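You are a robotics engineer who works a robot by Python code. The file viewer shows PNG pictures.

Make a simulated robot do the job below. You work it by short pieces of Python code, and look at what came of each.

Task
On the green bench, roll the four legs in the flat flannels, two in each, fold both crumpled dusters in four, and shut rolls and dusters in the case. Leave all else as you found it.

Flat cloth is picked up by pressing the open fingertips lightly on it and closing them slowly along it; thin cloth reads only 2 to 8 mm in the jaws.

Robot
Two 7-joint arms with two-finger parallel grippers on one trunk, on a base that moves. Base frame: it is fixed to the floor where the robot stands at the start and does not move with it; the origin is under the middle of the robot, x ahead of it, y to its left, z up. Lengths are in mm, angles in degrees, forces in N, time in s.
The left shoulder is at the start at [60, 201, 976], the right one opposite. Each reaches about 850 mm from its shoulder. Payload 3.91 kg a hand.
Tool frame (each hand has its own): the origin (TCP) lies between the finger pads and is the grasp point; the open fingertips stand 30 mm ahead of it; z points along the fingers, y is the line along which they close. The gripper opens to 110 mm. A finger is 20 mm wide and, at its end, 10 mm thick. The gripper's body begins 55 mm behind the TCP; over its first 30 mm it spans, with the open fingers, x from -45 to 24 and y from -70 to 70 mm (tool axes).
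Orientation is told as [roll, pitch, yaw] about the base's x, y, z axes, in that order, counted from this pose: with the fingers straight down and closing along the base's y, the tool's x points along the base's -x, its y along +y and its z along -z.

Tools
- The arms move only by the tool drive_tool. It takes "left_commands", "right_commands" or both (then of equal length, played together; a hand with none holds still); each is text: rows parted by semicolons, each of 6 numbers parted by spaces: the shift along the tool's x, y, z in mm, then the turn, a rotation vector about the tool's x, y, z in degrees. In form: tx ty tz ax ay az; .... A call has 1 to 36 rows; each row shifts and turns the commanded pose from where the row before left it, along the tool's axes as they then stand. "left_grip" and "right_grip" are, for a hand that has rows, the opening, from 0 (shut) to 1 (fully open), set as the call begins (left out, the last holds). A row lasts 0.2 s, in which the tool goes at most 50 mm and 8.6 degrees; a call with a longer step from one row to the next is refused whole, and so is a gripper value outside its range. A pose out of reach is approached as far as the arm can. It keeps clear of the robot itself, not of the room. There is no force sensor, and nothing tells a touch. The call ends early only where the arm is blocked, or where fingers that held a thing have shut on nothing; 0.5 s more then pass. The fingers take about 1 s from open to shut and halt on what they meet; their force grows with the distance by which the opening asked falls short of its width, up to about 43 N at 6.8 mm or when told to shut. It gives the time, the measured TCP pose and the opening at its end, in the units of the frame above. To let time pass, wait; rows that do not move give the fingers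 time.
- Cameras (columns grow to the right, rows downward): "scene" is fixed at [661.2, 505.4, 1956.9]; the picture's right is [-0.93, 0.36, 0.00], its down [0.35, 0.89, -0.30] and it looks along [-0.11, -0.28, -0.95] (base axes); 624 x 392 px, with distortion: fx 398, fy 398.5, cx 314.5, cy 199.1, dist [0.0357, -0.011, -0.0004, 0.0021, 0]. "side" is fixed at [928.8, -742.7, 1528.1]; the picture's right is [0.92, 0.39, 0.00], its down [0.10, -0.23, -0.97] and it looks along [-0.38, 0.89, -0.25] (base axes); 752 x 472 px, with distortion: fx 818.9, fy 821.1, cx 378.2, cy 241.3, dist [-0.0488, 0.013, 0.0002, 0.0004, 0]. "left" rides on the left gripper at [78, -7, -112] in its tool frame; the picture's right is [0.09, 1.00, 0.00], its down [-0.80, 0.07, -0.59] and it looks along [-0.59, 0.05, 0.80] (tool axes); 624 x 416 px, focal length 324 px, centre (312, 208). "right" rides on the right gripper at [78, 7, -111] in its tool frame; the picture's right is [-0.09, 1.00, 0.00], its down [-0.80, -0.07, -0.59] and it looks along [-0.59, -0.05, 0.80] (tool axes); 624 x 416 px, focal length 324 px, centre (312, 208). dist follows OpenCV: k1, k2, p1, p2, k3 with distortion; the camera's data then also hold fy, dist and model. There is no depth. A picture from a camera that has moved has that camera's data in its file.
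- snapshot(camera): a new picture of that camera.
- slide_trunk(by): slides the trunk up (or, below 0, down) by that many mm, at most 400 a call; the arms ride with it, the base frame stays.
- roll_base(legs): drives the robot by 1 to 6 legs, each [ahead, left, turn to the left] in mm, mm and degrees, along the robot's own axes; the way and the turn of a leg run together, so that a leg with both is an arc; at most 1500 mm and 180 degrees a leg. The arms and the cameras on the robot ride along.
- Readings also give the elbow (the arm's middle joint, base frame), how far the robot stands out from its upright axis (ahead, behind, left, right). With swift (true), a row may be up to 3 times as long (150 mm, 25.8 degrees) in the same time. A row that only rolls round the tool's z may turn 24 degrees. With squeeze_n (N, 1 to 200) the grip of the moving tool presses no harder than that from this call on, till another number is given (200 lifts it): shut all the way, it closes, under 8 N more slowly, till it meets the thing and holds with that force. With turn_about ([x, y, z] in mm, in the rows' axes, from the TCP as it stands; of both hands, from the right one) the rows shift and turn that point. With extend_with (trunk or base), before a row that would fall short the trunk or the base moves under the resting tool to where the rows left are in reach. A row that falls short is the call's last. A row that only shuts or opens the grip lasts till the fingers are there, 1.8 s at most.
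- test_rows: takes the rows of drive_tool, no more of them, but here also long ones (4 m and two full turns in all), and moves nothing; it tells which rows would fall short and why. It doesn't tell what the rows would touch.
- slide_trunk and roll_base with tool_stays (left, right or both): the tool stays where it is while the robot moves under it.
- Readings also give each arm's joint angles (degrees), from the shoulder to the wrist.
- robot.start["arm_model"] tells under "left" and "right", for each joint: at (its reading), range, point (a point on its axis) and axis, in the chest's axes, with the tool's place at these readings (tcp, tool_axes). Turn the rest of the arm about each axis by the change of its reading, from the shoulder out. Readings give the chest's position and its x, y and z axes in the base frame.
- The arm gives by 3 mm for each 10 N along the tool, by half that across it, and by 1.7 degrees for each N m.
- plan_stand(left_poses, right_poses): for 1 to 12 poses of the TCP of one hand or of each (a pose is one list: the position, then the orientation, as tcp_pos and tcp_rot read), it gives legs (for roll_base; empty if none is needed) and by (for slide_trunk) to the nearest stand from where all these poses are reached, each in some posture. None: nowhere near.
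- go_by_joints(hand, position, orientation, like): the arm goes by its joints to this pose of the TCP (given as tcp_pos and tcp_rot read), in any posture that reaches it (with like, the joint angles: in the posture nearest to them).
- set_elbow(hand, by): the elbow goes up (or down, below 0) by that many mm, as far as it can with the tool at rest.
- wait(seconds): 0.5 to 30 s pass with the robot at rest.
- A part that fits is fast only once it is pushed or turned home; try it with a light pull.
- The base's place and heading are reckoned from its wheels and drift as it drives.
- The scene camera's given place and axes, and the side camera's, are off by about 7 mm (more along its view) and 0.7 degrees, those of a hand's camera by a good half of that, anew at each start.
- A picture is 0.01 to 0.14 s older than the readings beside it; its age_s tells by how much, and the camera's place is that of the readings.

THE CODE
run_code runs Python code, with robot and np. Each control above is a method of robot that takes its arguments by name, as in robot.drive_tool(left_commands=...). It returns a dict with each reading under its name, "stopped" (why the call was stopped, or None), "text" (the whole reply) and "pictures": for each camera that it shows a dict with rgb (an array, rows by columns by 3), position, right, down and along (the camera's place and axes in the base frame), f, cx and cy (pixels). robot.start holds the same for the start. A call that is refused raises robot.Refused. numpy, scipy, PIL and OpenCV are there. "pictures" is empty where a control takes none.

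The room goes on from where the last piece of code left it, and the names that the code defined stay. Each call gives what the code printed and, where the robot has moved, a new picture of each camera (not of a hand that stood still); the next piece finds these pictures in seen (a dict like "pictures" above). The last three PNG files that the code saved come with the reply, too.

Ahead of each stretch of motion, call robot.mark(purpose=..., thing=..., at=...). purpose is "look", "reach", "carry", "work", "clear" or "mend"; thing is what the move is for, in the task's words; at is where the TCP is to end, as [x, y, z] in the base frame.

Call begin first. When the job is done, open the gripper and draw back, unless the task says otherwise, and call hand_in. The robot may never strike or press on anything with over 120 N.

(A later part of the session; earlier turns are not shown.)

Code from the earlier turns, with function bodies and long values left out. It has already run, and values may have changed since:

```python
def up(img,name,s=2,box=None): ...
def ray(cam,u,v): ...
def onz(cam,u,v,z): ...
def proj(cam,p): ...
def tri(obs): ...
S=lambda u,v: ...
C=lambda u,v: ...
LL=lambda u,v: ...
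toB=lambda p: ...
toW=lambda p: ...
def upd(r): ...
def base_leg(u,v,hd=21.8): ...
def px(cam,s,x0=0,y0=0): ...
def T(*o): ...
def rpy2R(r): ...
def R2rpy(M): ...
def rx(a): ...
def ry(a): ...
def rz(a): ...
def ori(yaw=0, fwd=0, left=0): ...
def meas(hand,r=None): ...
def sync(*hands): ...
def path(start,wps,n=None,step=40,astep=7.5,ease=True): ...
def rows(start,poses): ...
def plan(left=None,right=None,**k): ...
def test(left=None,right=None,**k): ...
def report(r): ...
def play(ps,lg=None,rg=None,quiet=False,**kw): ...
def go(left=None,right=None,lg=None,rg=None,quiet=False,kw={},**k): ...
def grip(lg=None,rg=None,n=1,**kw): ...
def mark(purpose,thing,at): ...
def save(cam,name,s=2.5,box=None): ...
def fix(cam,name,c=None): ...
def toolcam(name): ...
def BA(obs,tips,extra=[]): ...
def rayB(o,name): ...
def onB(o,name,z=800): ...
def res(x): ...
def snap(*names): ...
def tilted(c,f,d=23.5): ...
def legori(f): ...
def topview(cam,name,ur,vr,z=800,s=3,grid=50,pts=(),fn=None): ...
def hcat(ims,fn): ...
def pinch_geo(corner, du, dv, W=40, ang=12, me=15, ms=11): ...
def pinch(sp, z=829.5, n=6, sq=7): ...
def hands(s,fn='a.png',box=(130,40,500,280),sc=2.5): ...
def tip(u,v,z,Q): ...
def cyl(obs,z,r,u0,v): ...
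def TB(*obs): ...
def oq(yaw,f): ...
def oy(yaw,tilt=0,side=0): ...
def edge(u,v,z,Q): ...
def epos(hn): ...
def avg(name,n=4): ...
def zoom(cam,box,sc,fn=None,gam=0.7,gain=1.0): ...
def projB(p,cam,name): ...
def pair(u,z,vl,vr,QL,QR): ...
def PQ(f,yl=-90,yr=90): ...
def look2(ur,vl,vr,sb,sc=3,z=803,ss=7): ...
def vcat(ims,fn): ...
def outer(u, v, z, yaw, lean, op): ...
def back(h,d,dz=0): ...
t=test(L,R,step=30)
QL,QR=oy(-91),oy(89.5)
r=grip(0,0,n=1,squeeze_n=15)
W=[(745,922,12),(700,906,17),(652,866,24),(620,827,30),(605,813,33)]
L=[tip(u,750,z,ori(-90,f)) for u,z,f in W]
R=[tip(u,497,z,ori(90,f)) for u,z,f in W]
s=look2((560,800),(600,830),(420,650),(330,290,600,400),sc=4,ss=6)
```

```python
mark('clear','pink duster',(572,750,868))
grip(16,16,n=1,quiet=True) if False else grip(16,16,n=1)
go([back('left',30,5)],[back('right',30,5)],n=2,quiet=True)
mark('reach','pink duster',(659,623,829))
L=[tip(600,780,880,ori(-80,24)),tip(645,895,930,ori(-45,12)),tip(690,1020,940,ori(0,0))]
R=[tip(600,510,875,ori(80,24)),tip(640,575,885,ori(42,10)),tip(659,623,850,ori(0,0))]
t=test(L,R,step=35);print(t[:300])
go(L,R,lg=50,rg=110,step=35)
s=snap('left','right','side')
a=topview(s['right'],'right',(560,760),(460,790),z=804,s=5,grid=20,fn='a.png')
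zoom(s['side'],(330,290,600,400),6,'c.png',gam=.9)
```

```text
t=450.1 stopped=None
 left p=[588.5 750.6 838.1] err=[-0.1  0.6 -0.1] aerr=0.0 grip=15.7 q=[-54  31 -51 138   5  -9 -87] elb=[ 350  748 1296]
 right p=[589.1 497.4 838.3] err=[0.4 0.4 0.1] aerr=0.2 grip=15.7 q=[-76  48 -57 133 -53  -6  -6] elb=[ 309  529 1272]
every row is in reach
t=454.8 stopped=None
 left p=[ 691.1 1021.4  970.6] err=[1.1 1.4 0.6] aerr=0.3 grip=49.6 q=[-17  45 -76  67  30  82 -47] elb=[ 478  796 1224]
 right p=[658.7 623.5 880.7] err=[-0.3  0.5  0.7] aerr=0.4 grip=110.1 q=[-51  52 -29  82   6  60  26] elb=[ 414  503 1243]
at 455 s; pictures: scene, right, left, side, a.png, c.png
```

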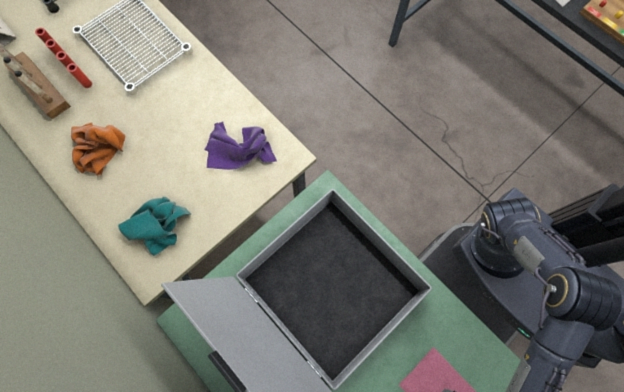

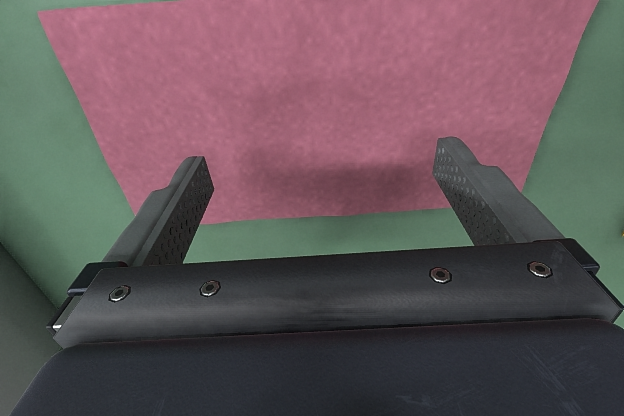

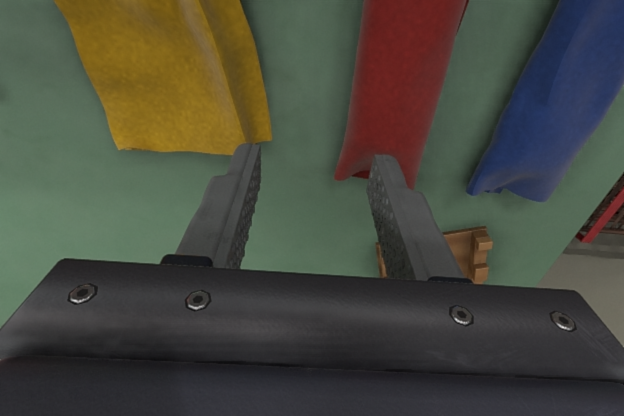

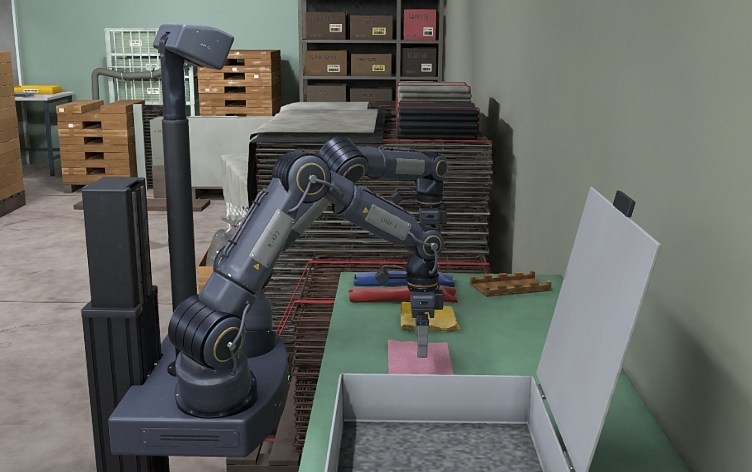

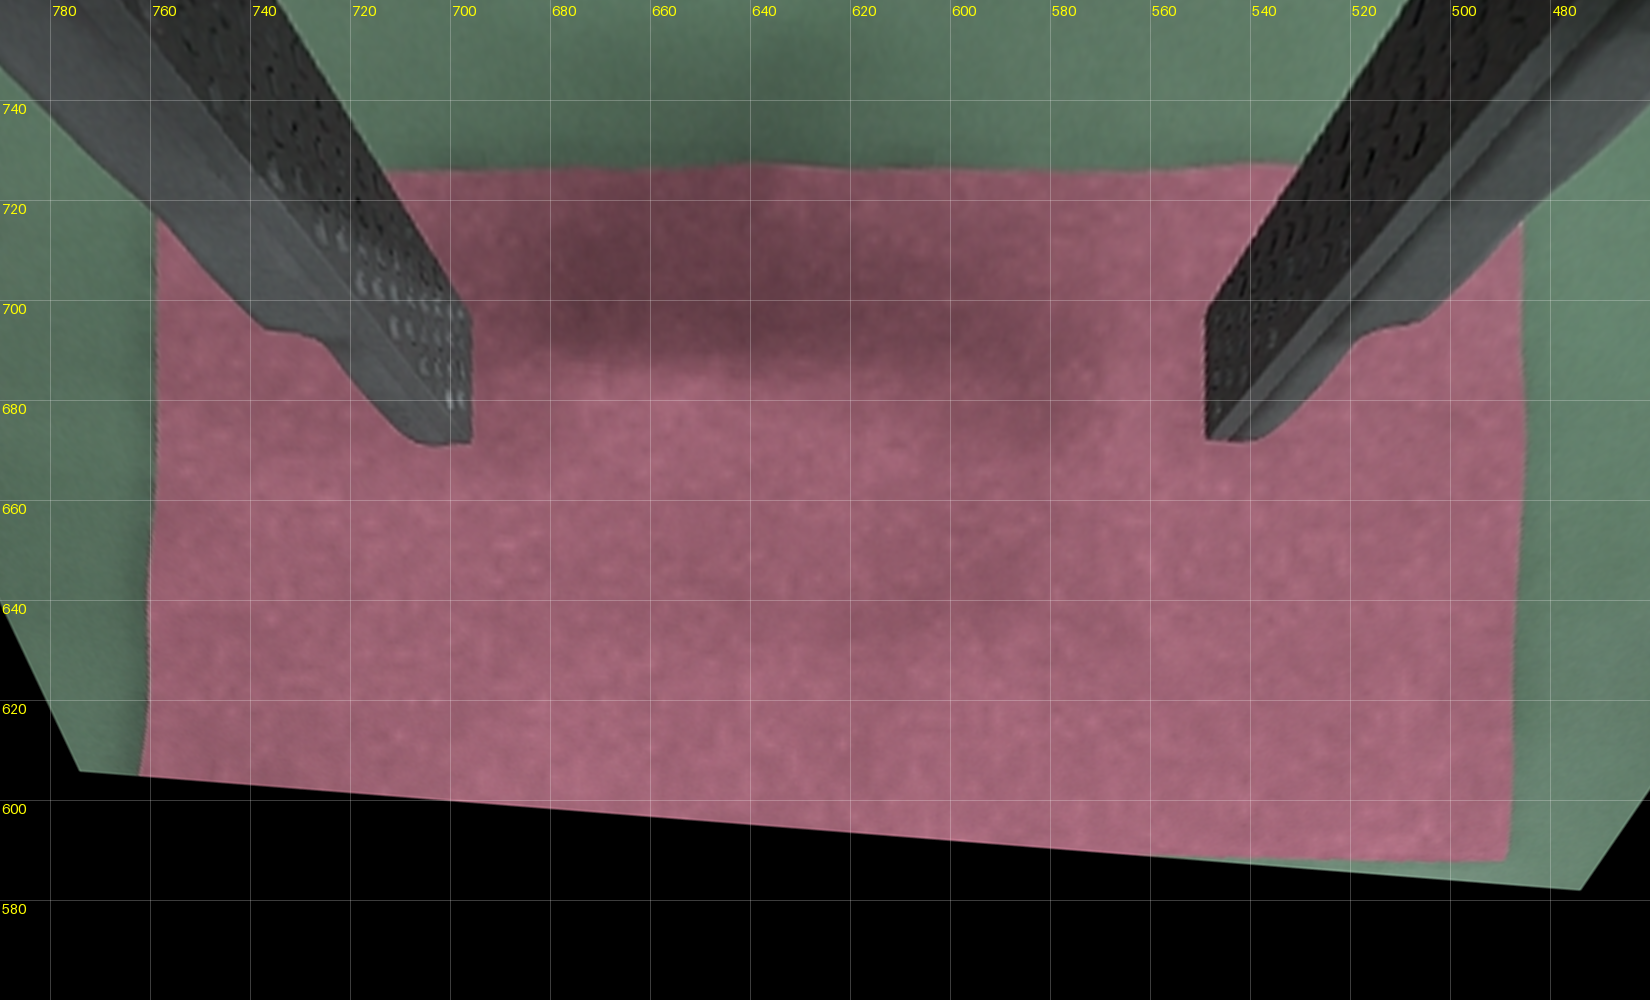

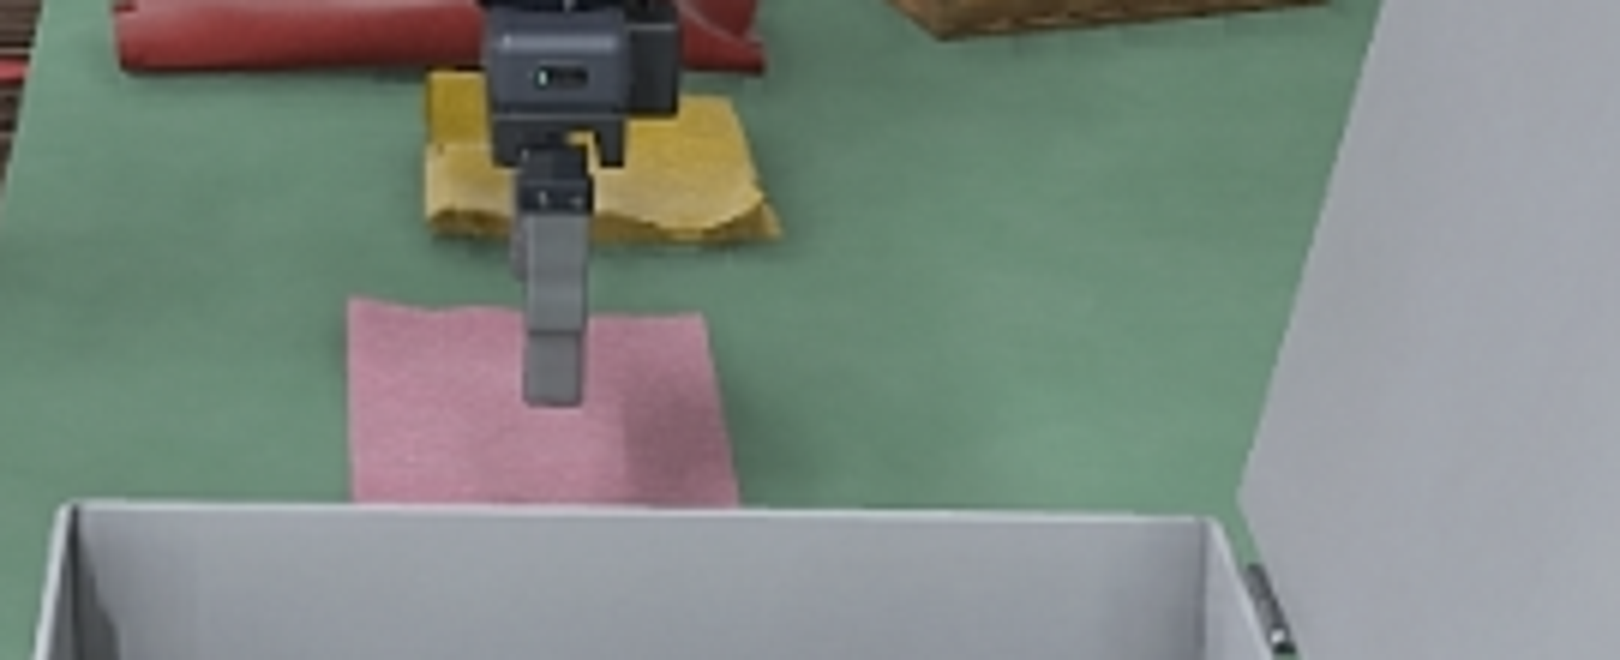

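```python
Q=ori(-1)
go(None,[tip(657,623,814,Q)],n=2,quiet=True)
go(None,[tip(657,623,798.0,Q)],n=3)
grip(None,0,n=1,squeeze_n=30)
s=snap('left','right','side')
zoom(s['right'],(100,0,540,290),4,'a.png',gam=.9)
topview(s['right'],'right',(560,760),(470,790),z=804,s=5,grid=20,fn='b.png')
zoom(s['side'],(330,290,600,400),6,'c.png',gam=.9)
```

```text
t=456.5 stopped=None
 left p=[ 690.7 1021.2  970.6] err=[0.7 1.2 0.6] aerr=0.3 grip=49.6 q=[-17  46 -76  68  30  81 -47] elb=[ 478  796 1224]
 right p=[657.1 623.  832.3] err=[0.1 0.  4.3] aerr=0.4 grip=110.1 q=[-50  56 -28  85   7  52  26] elb=[ 430  514 1227]
t=460.9 stopped=None
 left p=[ 691.  1021.3  970.4] err=[1.  1.3 0.4] aerr=0.3 grip=49.6 q=[-17  46 -76  67  30  82 -47] elb=[ 478  796 1223]
 right p=[657.5 622.9 832.7] err=[ 0.5 -0.1  4.7] aerr=0.2 grip=12.2 q=[-50  56 -29  85   8  53  26] elb=[ 429  517 1225]
at 461 s; pictures: scene, right, side, a.png, b.png, c.png
```

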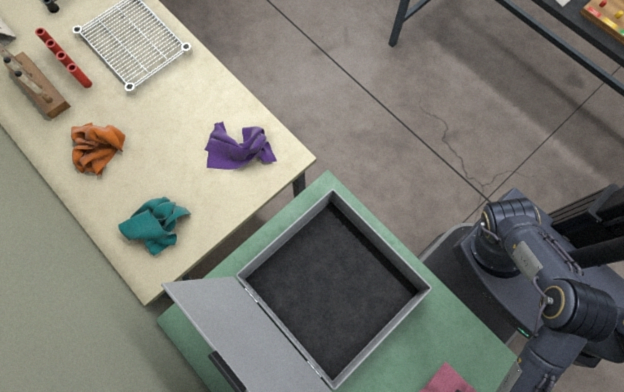

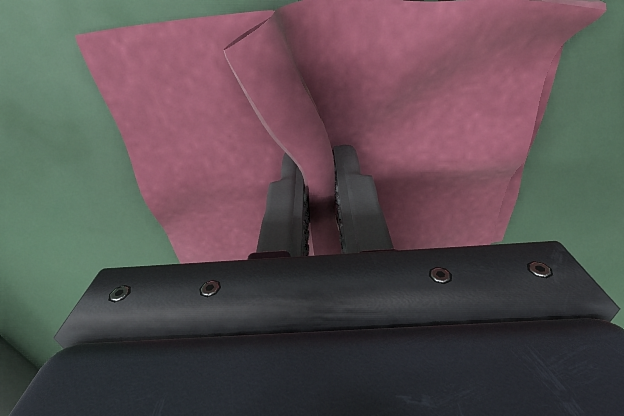

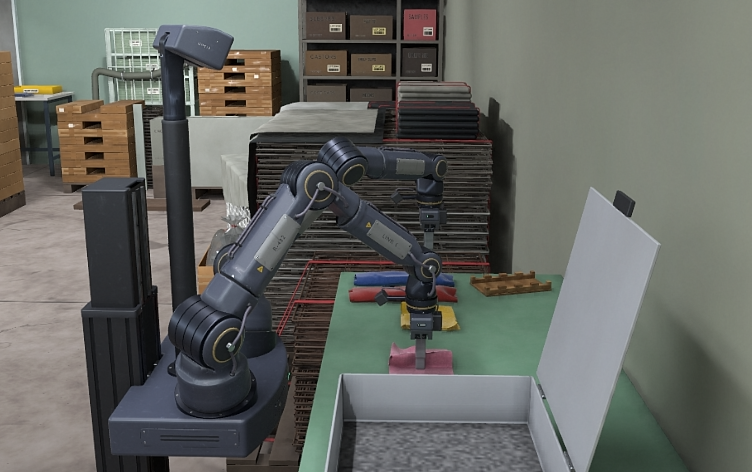

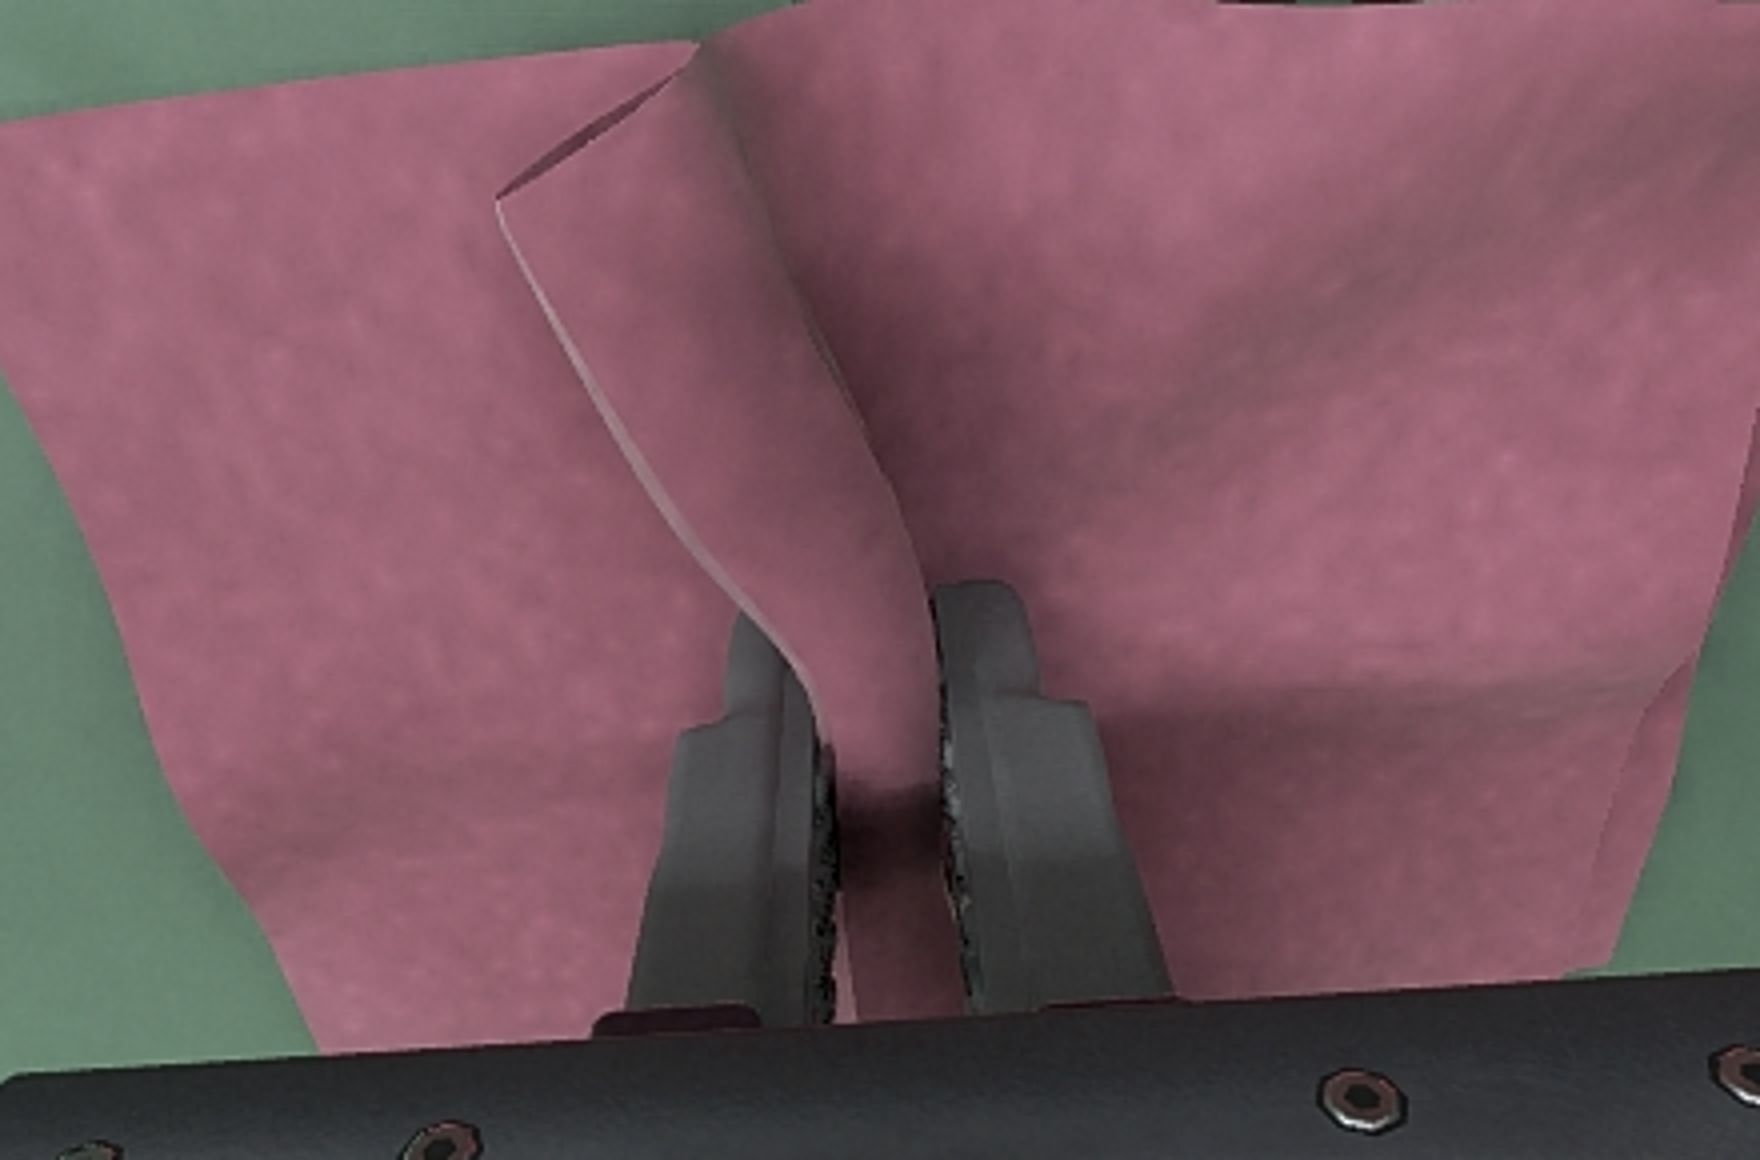

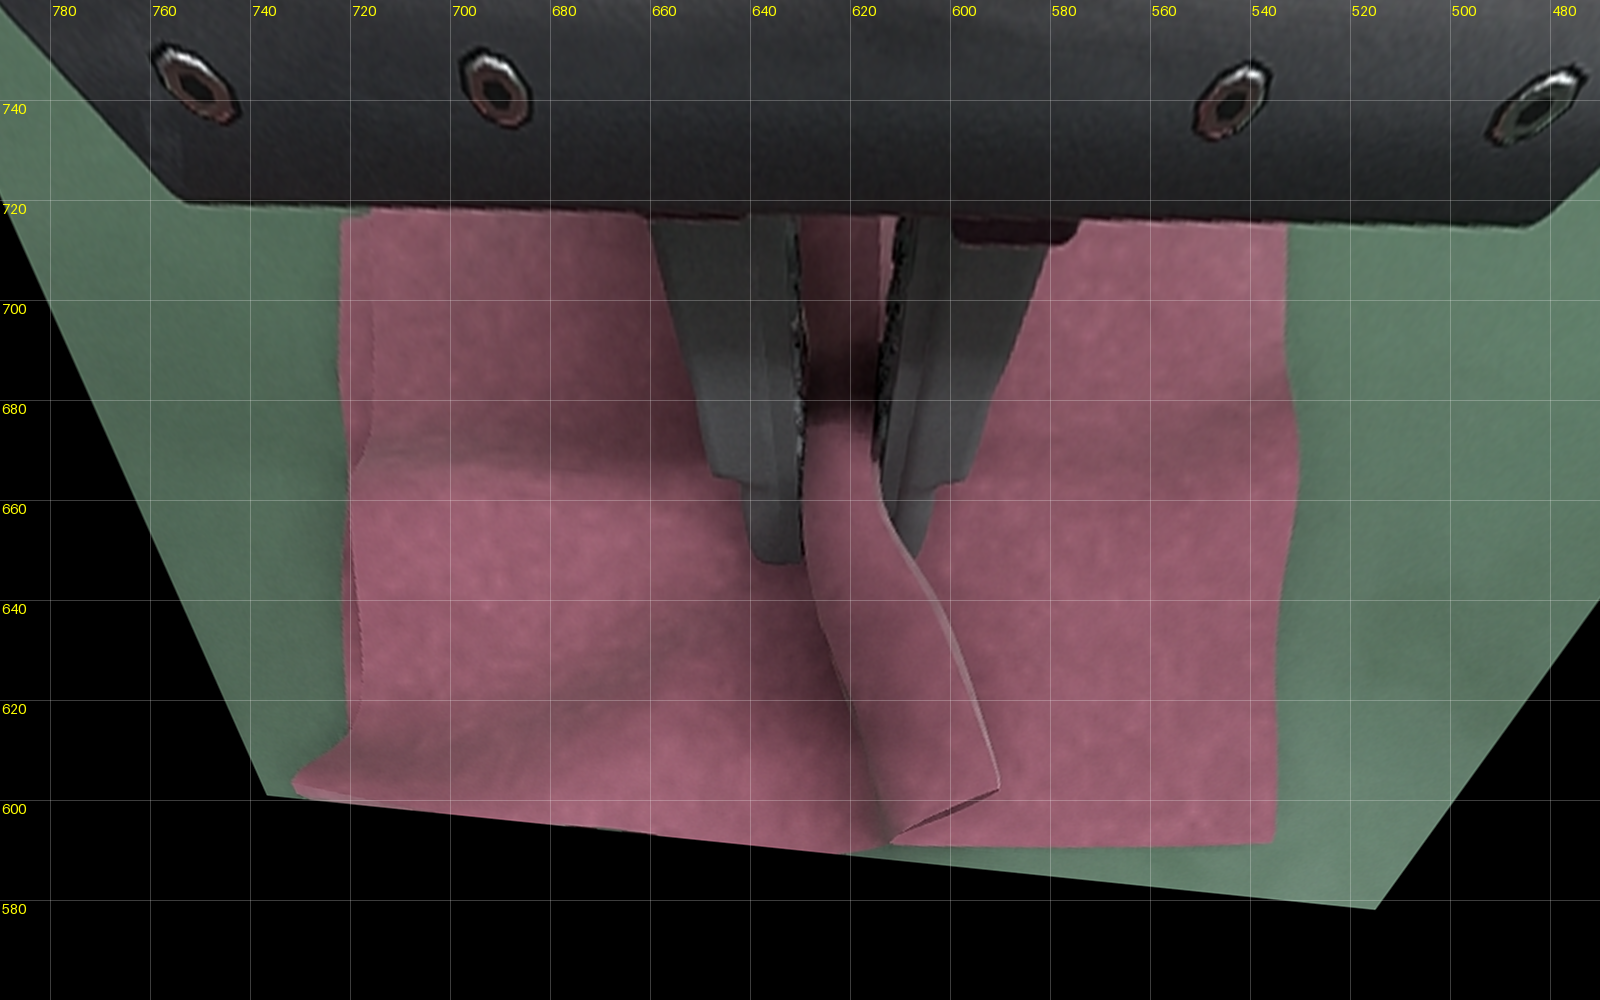

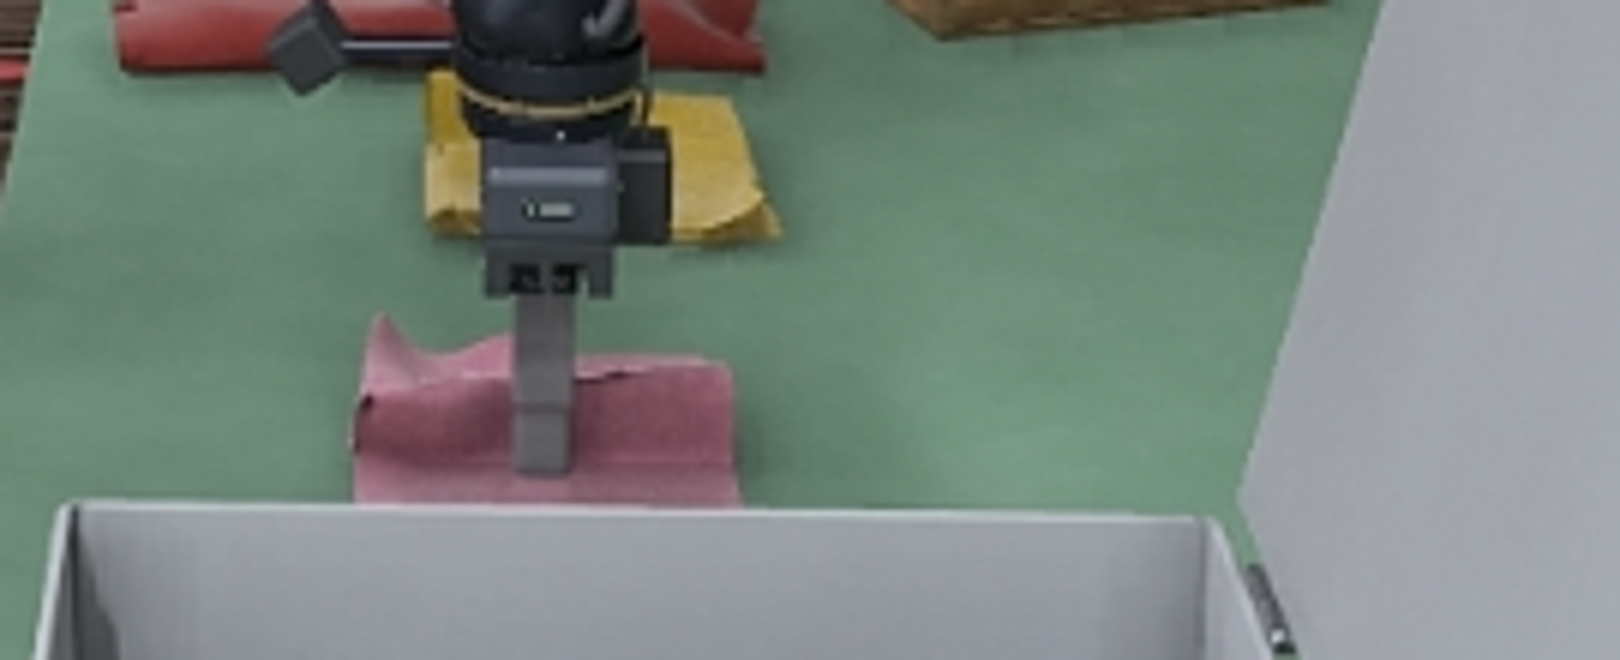

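```python
mark('mend','pink duster',(657,617,829))
grip(None,108,n=1)
go(None,[tip(657,623,809,Q)],n=2,quiet=True)
s=snap('left','right','side')
topview(s['right'],'right',(560,760),(470,790),z=804,s=5,grid=20,fn='b.png')
zoom(s['side'],(330,290,600,400),6,'c.png',gam=.9)
```

```text
t=462.3 stopped=None
 left p=[ 690.3 1021.1  970.4] err=[0.3 1.1 0.4] aerr=0.3 grip=49.6 q=[-17  45 -76  68  30  82 -47] elb=[ 478  796 1223]
 right p=[657.  624.  832.4] err=[0.  1.  4.4] aerr=0.2 grip=107.2 q=[-50  56 -29  85   9  53  26] elb=[ 428  517 1226]
at 463 s; pictures: scene, right, side, b.png, c.png
```

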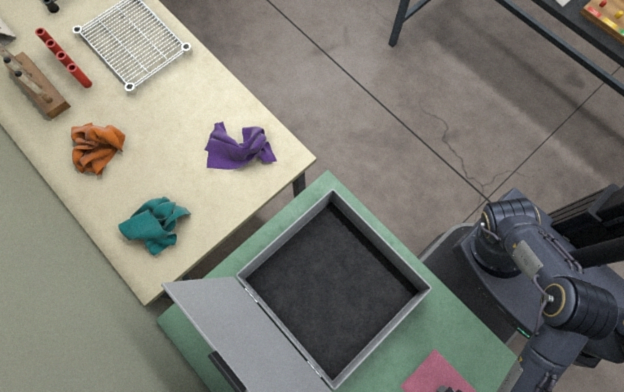

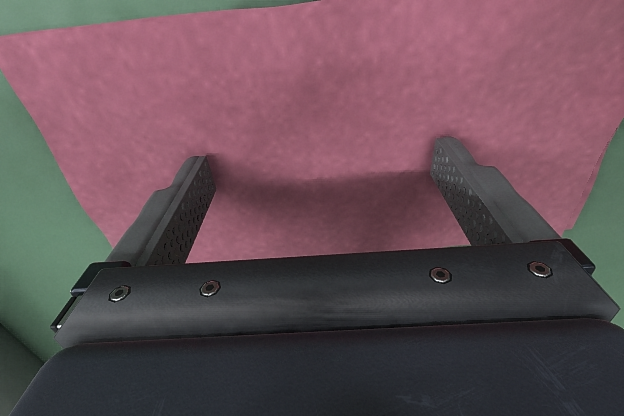

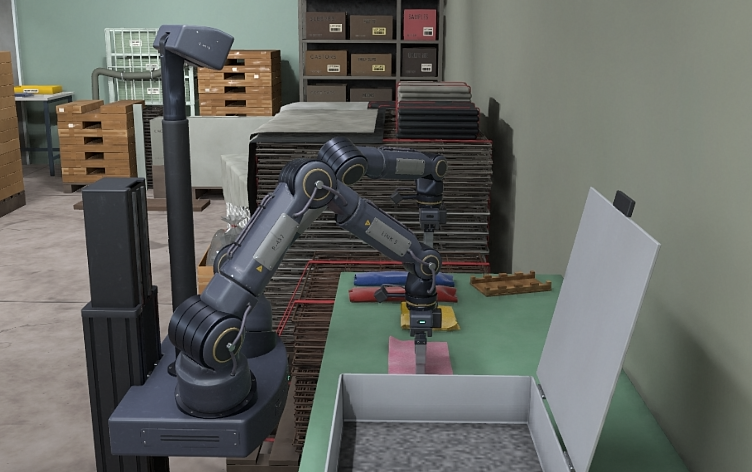

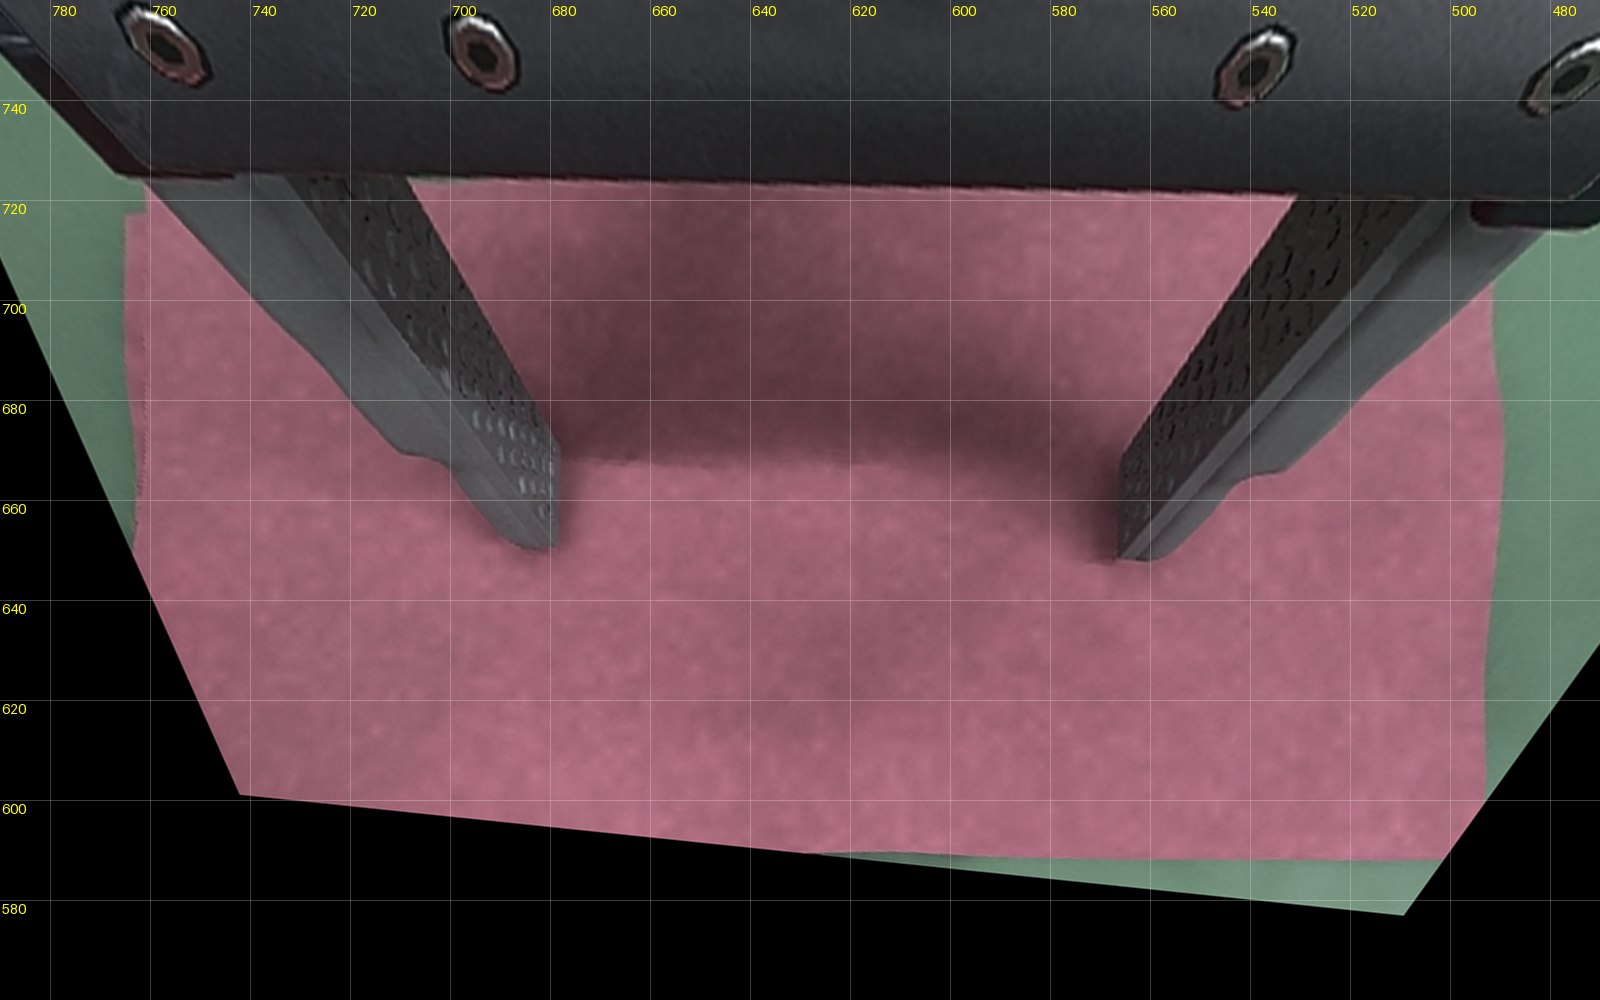

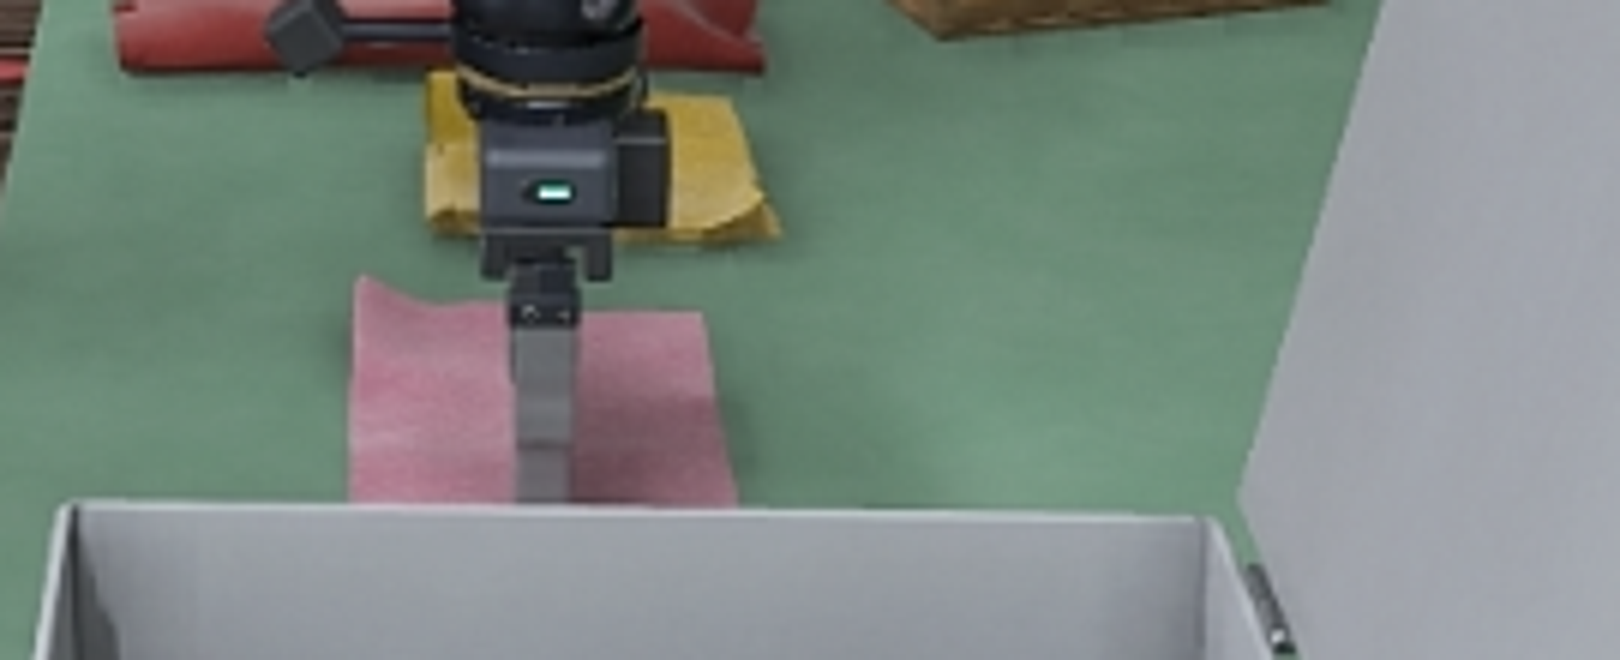

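```python
go(None,[tip(657,621.5,806,Q)],n=1,quiet=True)
go(None,[tip(657,621.5,798.0,Q)],n=2,quiet=True)
grip(None,0,n=1,squeeze_n=32)
s=snap('left','right','side')
zoom(s['right'],(100,0,540,290),4,'a.png',gam=.9)
topview(s['right'],'right',(560,760),(470,790),z=804,s=5,grid=20,fn='b.png')
zoom(s['side'],(330,290,600,400),6,'c.png',gam=.9)
```

```text
t=469.0 stopped=None
 left p=[ 690.3 1021.   970.4] err=[0.3 1.  0.4] aerr=0.3 grip=49.6 q=[-17  45 -76  68  30  82 -47] elb=[ 478  796 1223]
 right p=[657.7 621.3 832.4] err=[ 0.7 -0.2  4.4] aerr=0.2 grip=12.2 q=[-50  56 -29  85   8  53  26] elb=[ 429  515 1226]
at 469 s; pictures: scene, right, side, a.png, b.png, c.png
```

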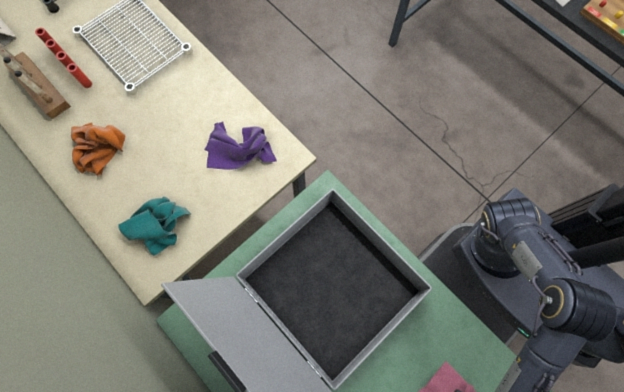

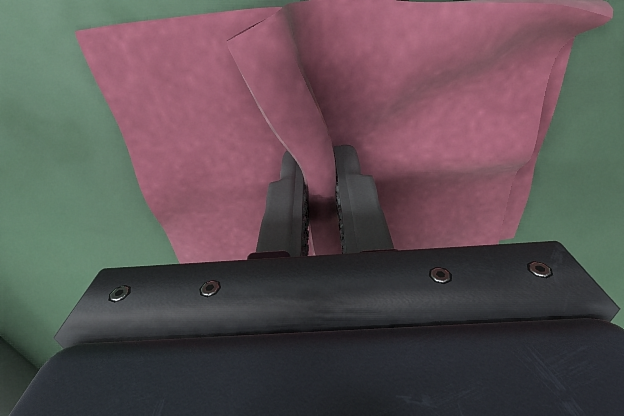

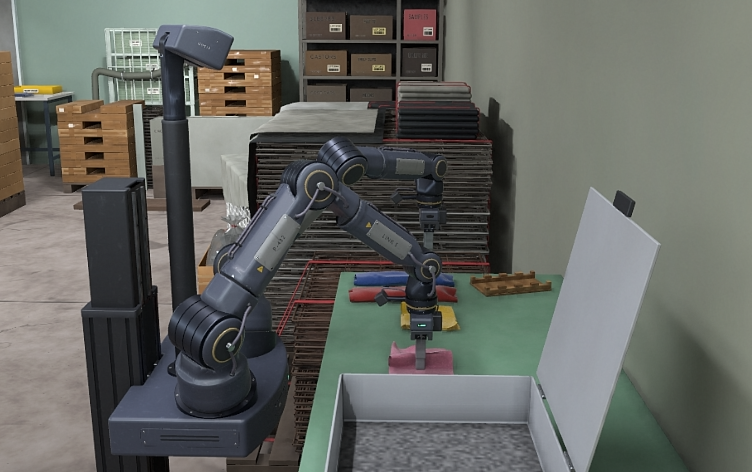

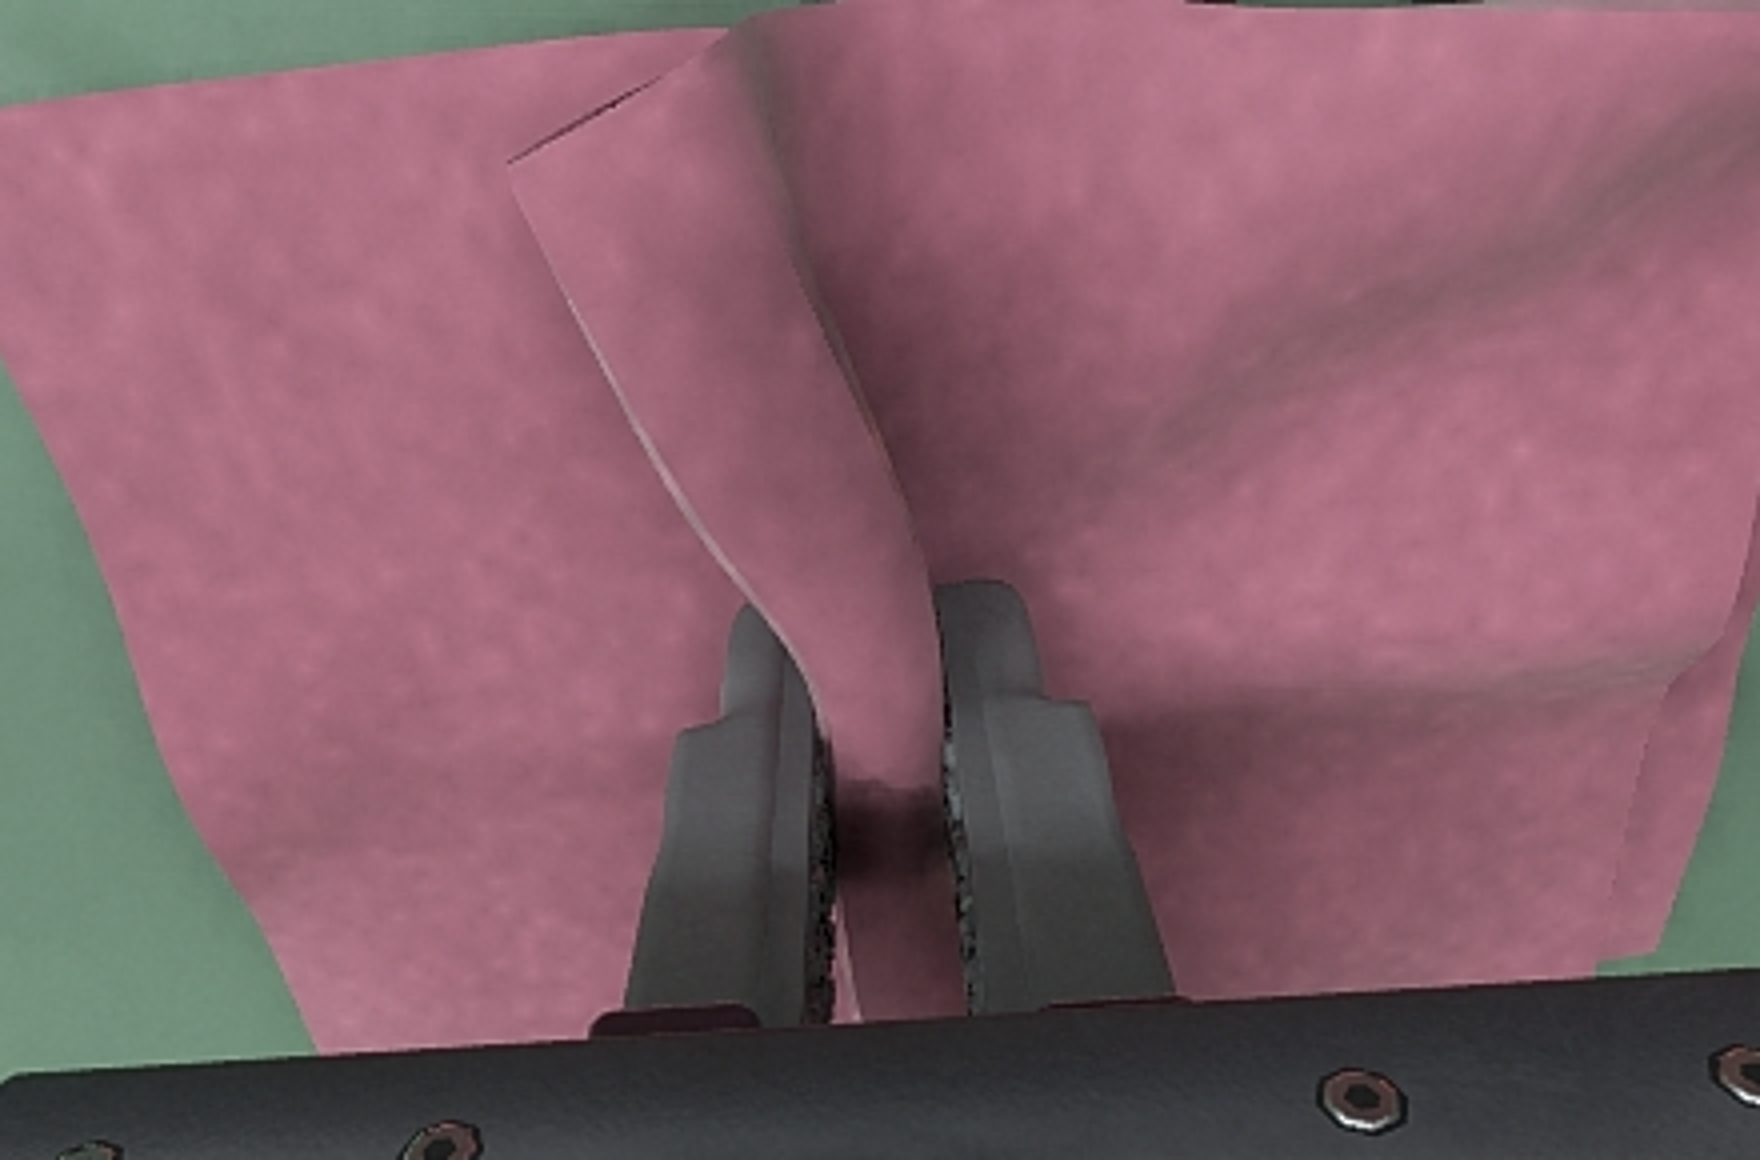

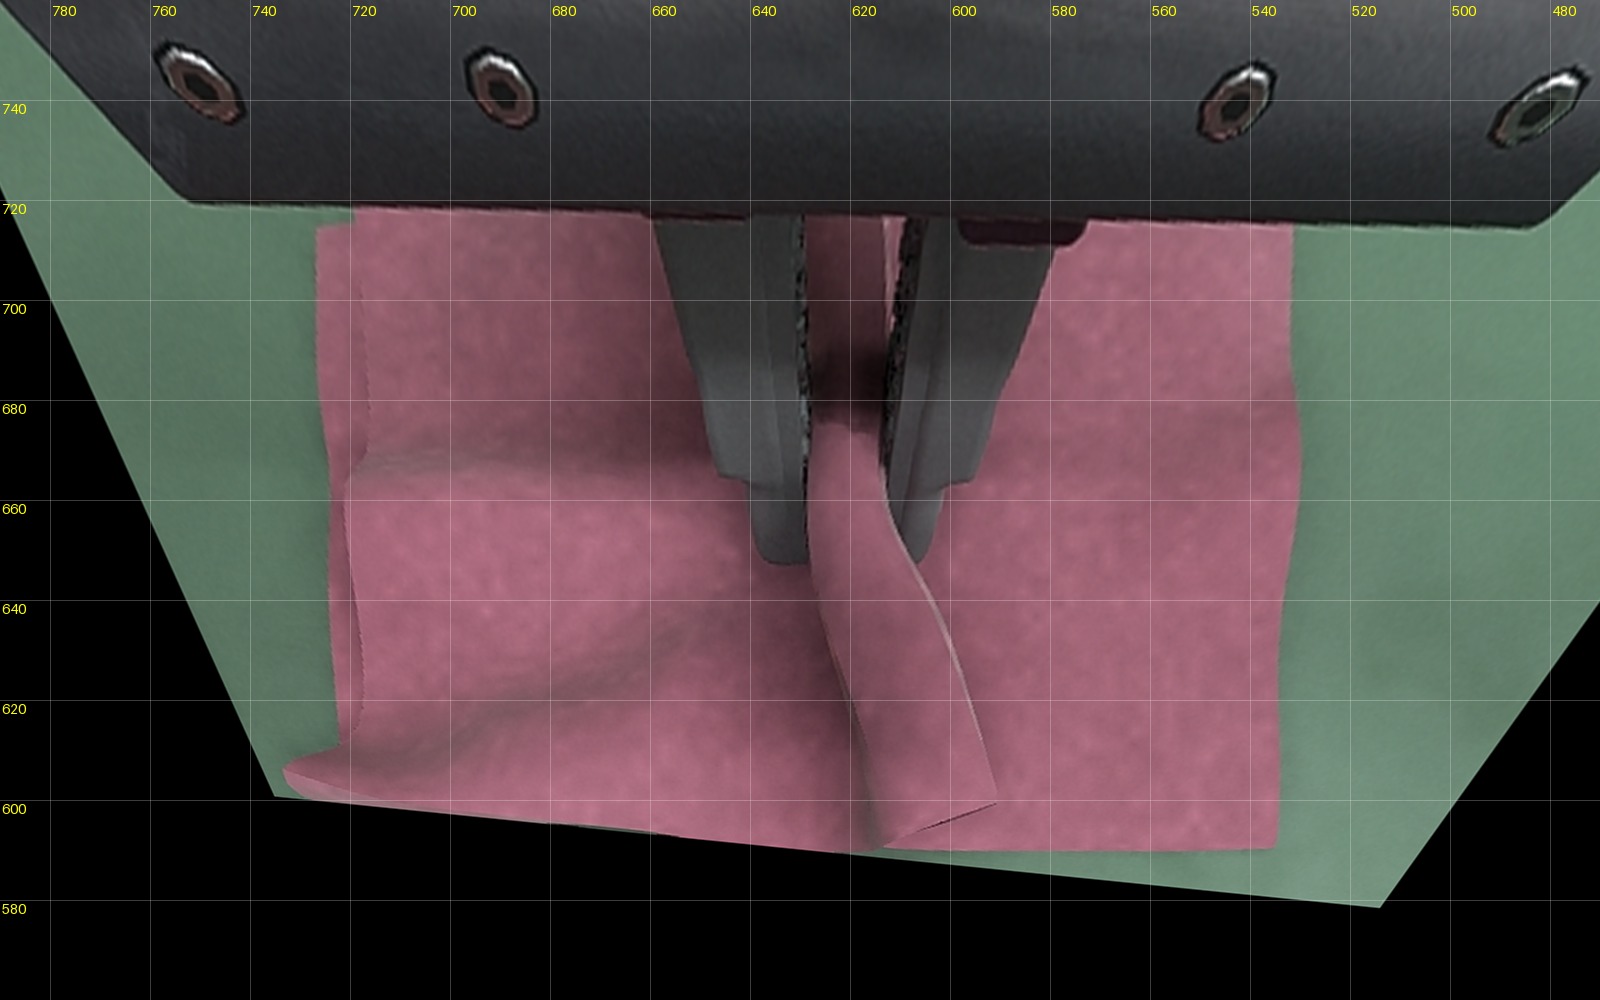

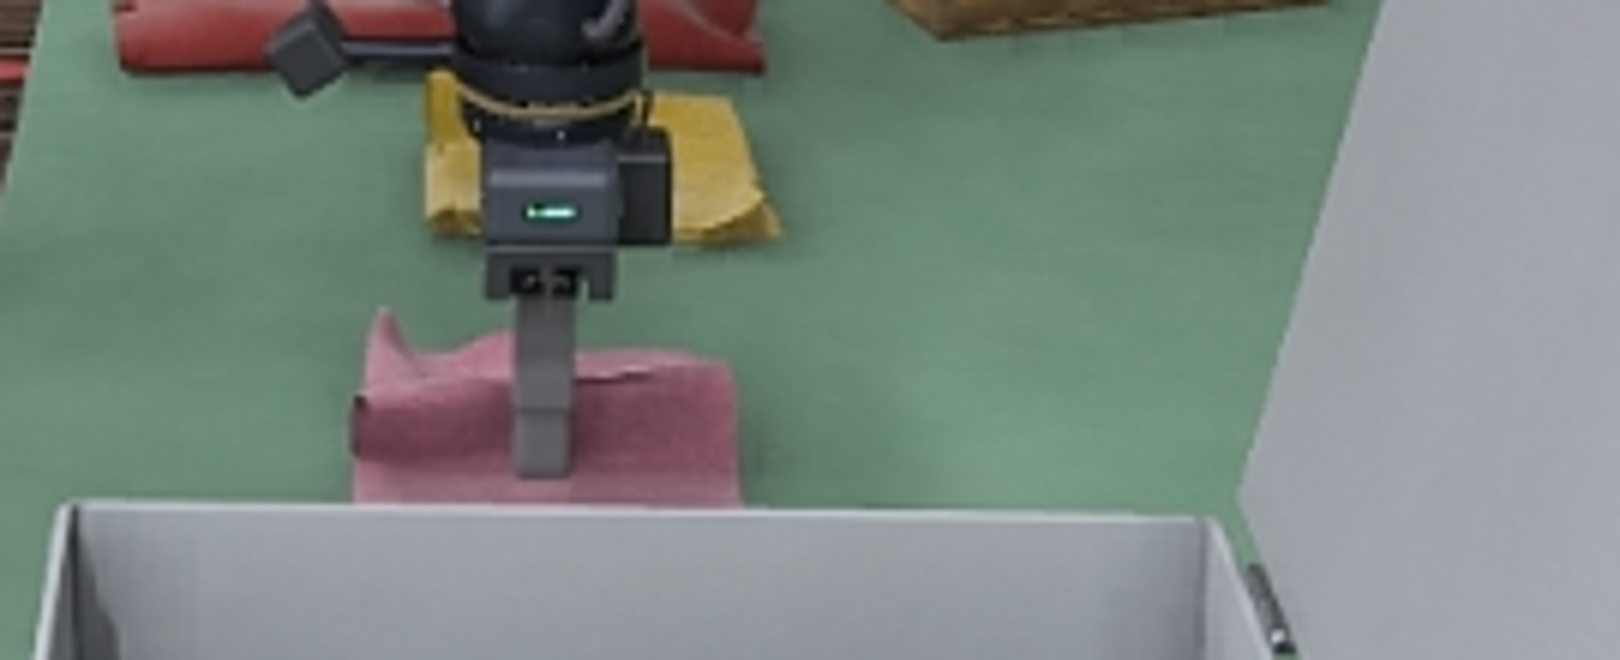

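```python
grip(None,102,n=1)
go(None,[tip(657,621.5,808,Q)],n=2,quiet=True)
s=snap('left','right','side')
topview(s['right'],'right',(560,760),(470,790),z=803,s=5,grid=20,fn='b.png')
```

```text
t=470.4 stopped=None
 left p=[ 690.4 1021.   970.4] err=[0.4 1.  0.4] aerr=0.3 grip=49.6 q=[-17  45 -76  68  30  82 -47] elb=[ 478  796 1223]
 right p=[657.5 622.5 832.4] err=[0.5 1.  4.4] aerr=0.2 grip=101.4 q=[-50  56 -29  85   8  53  26] elb=[ 428  516 1226]
at 471 s; pictures: scene, right, side, b.png
```

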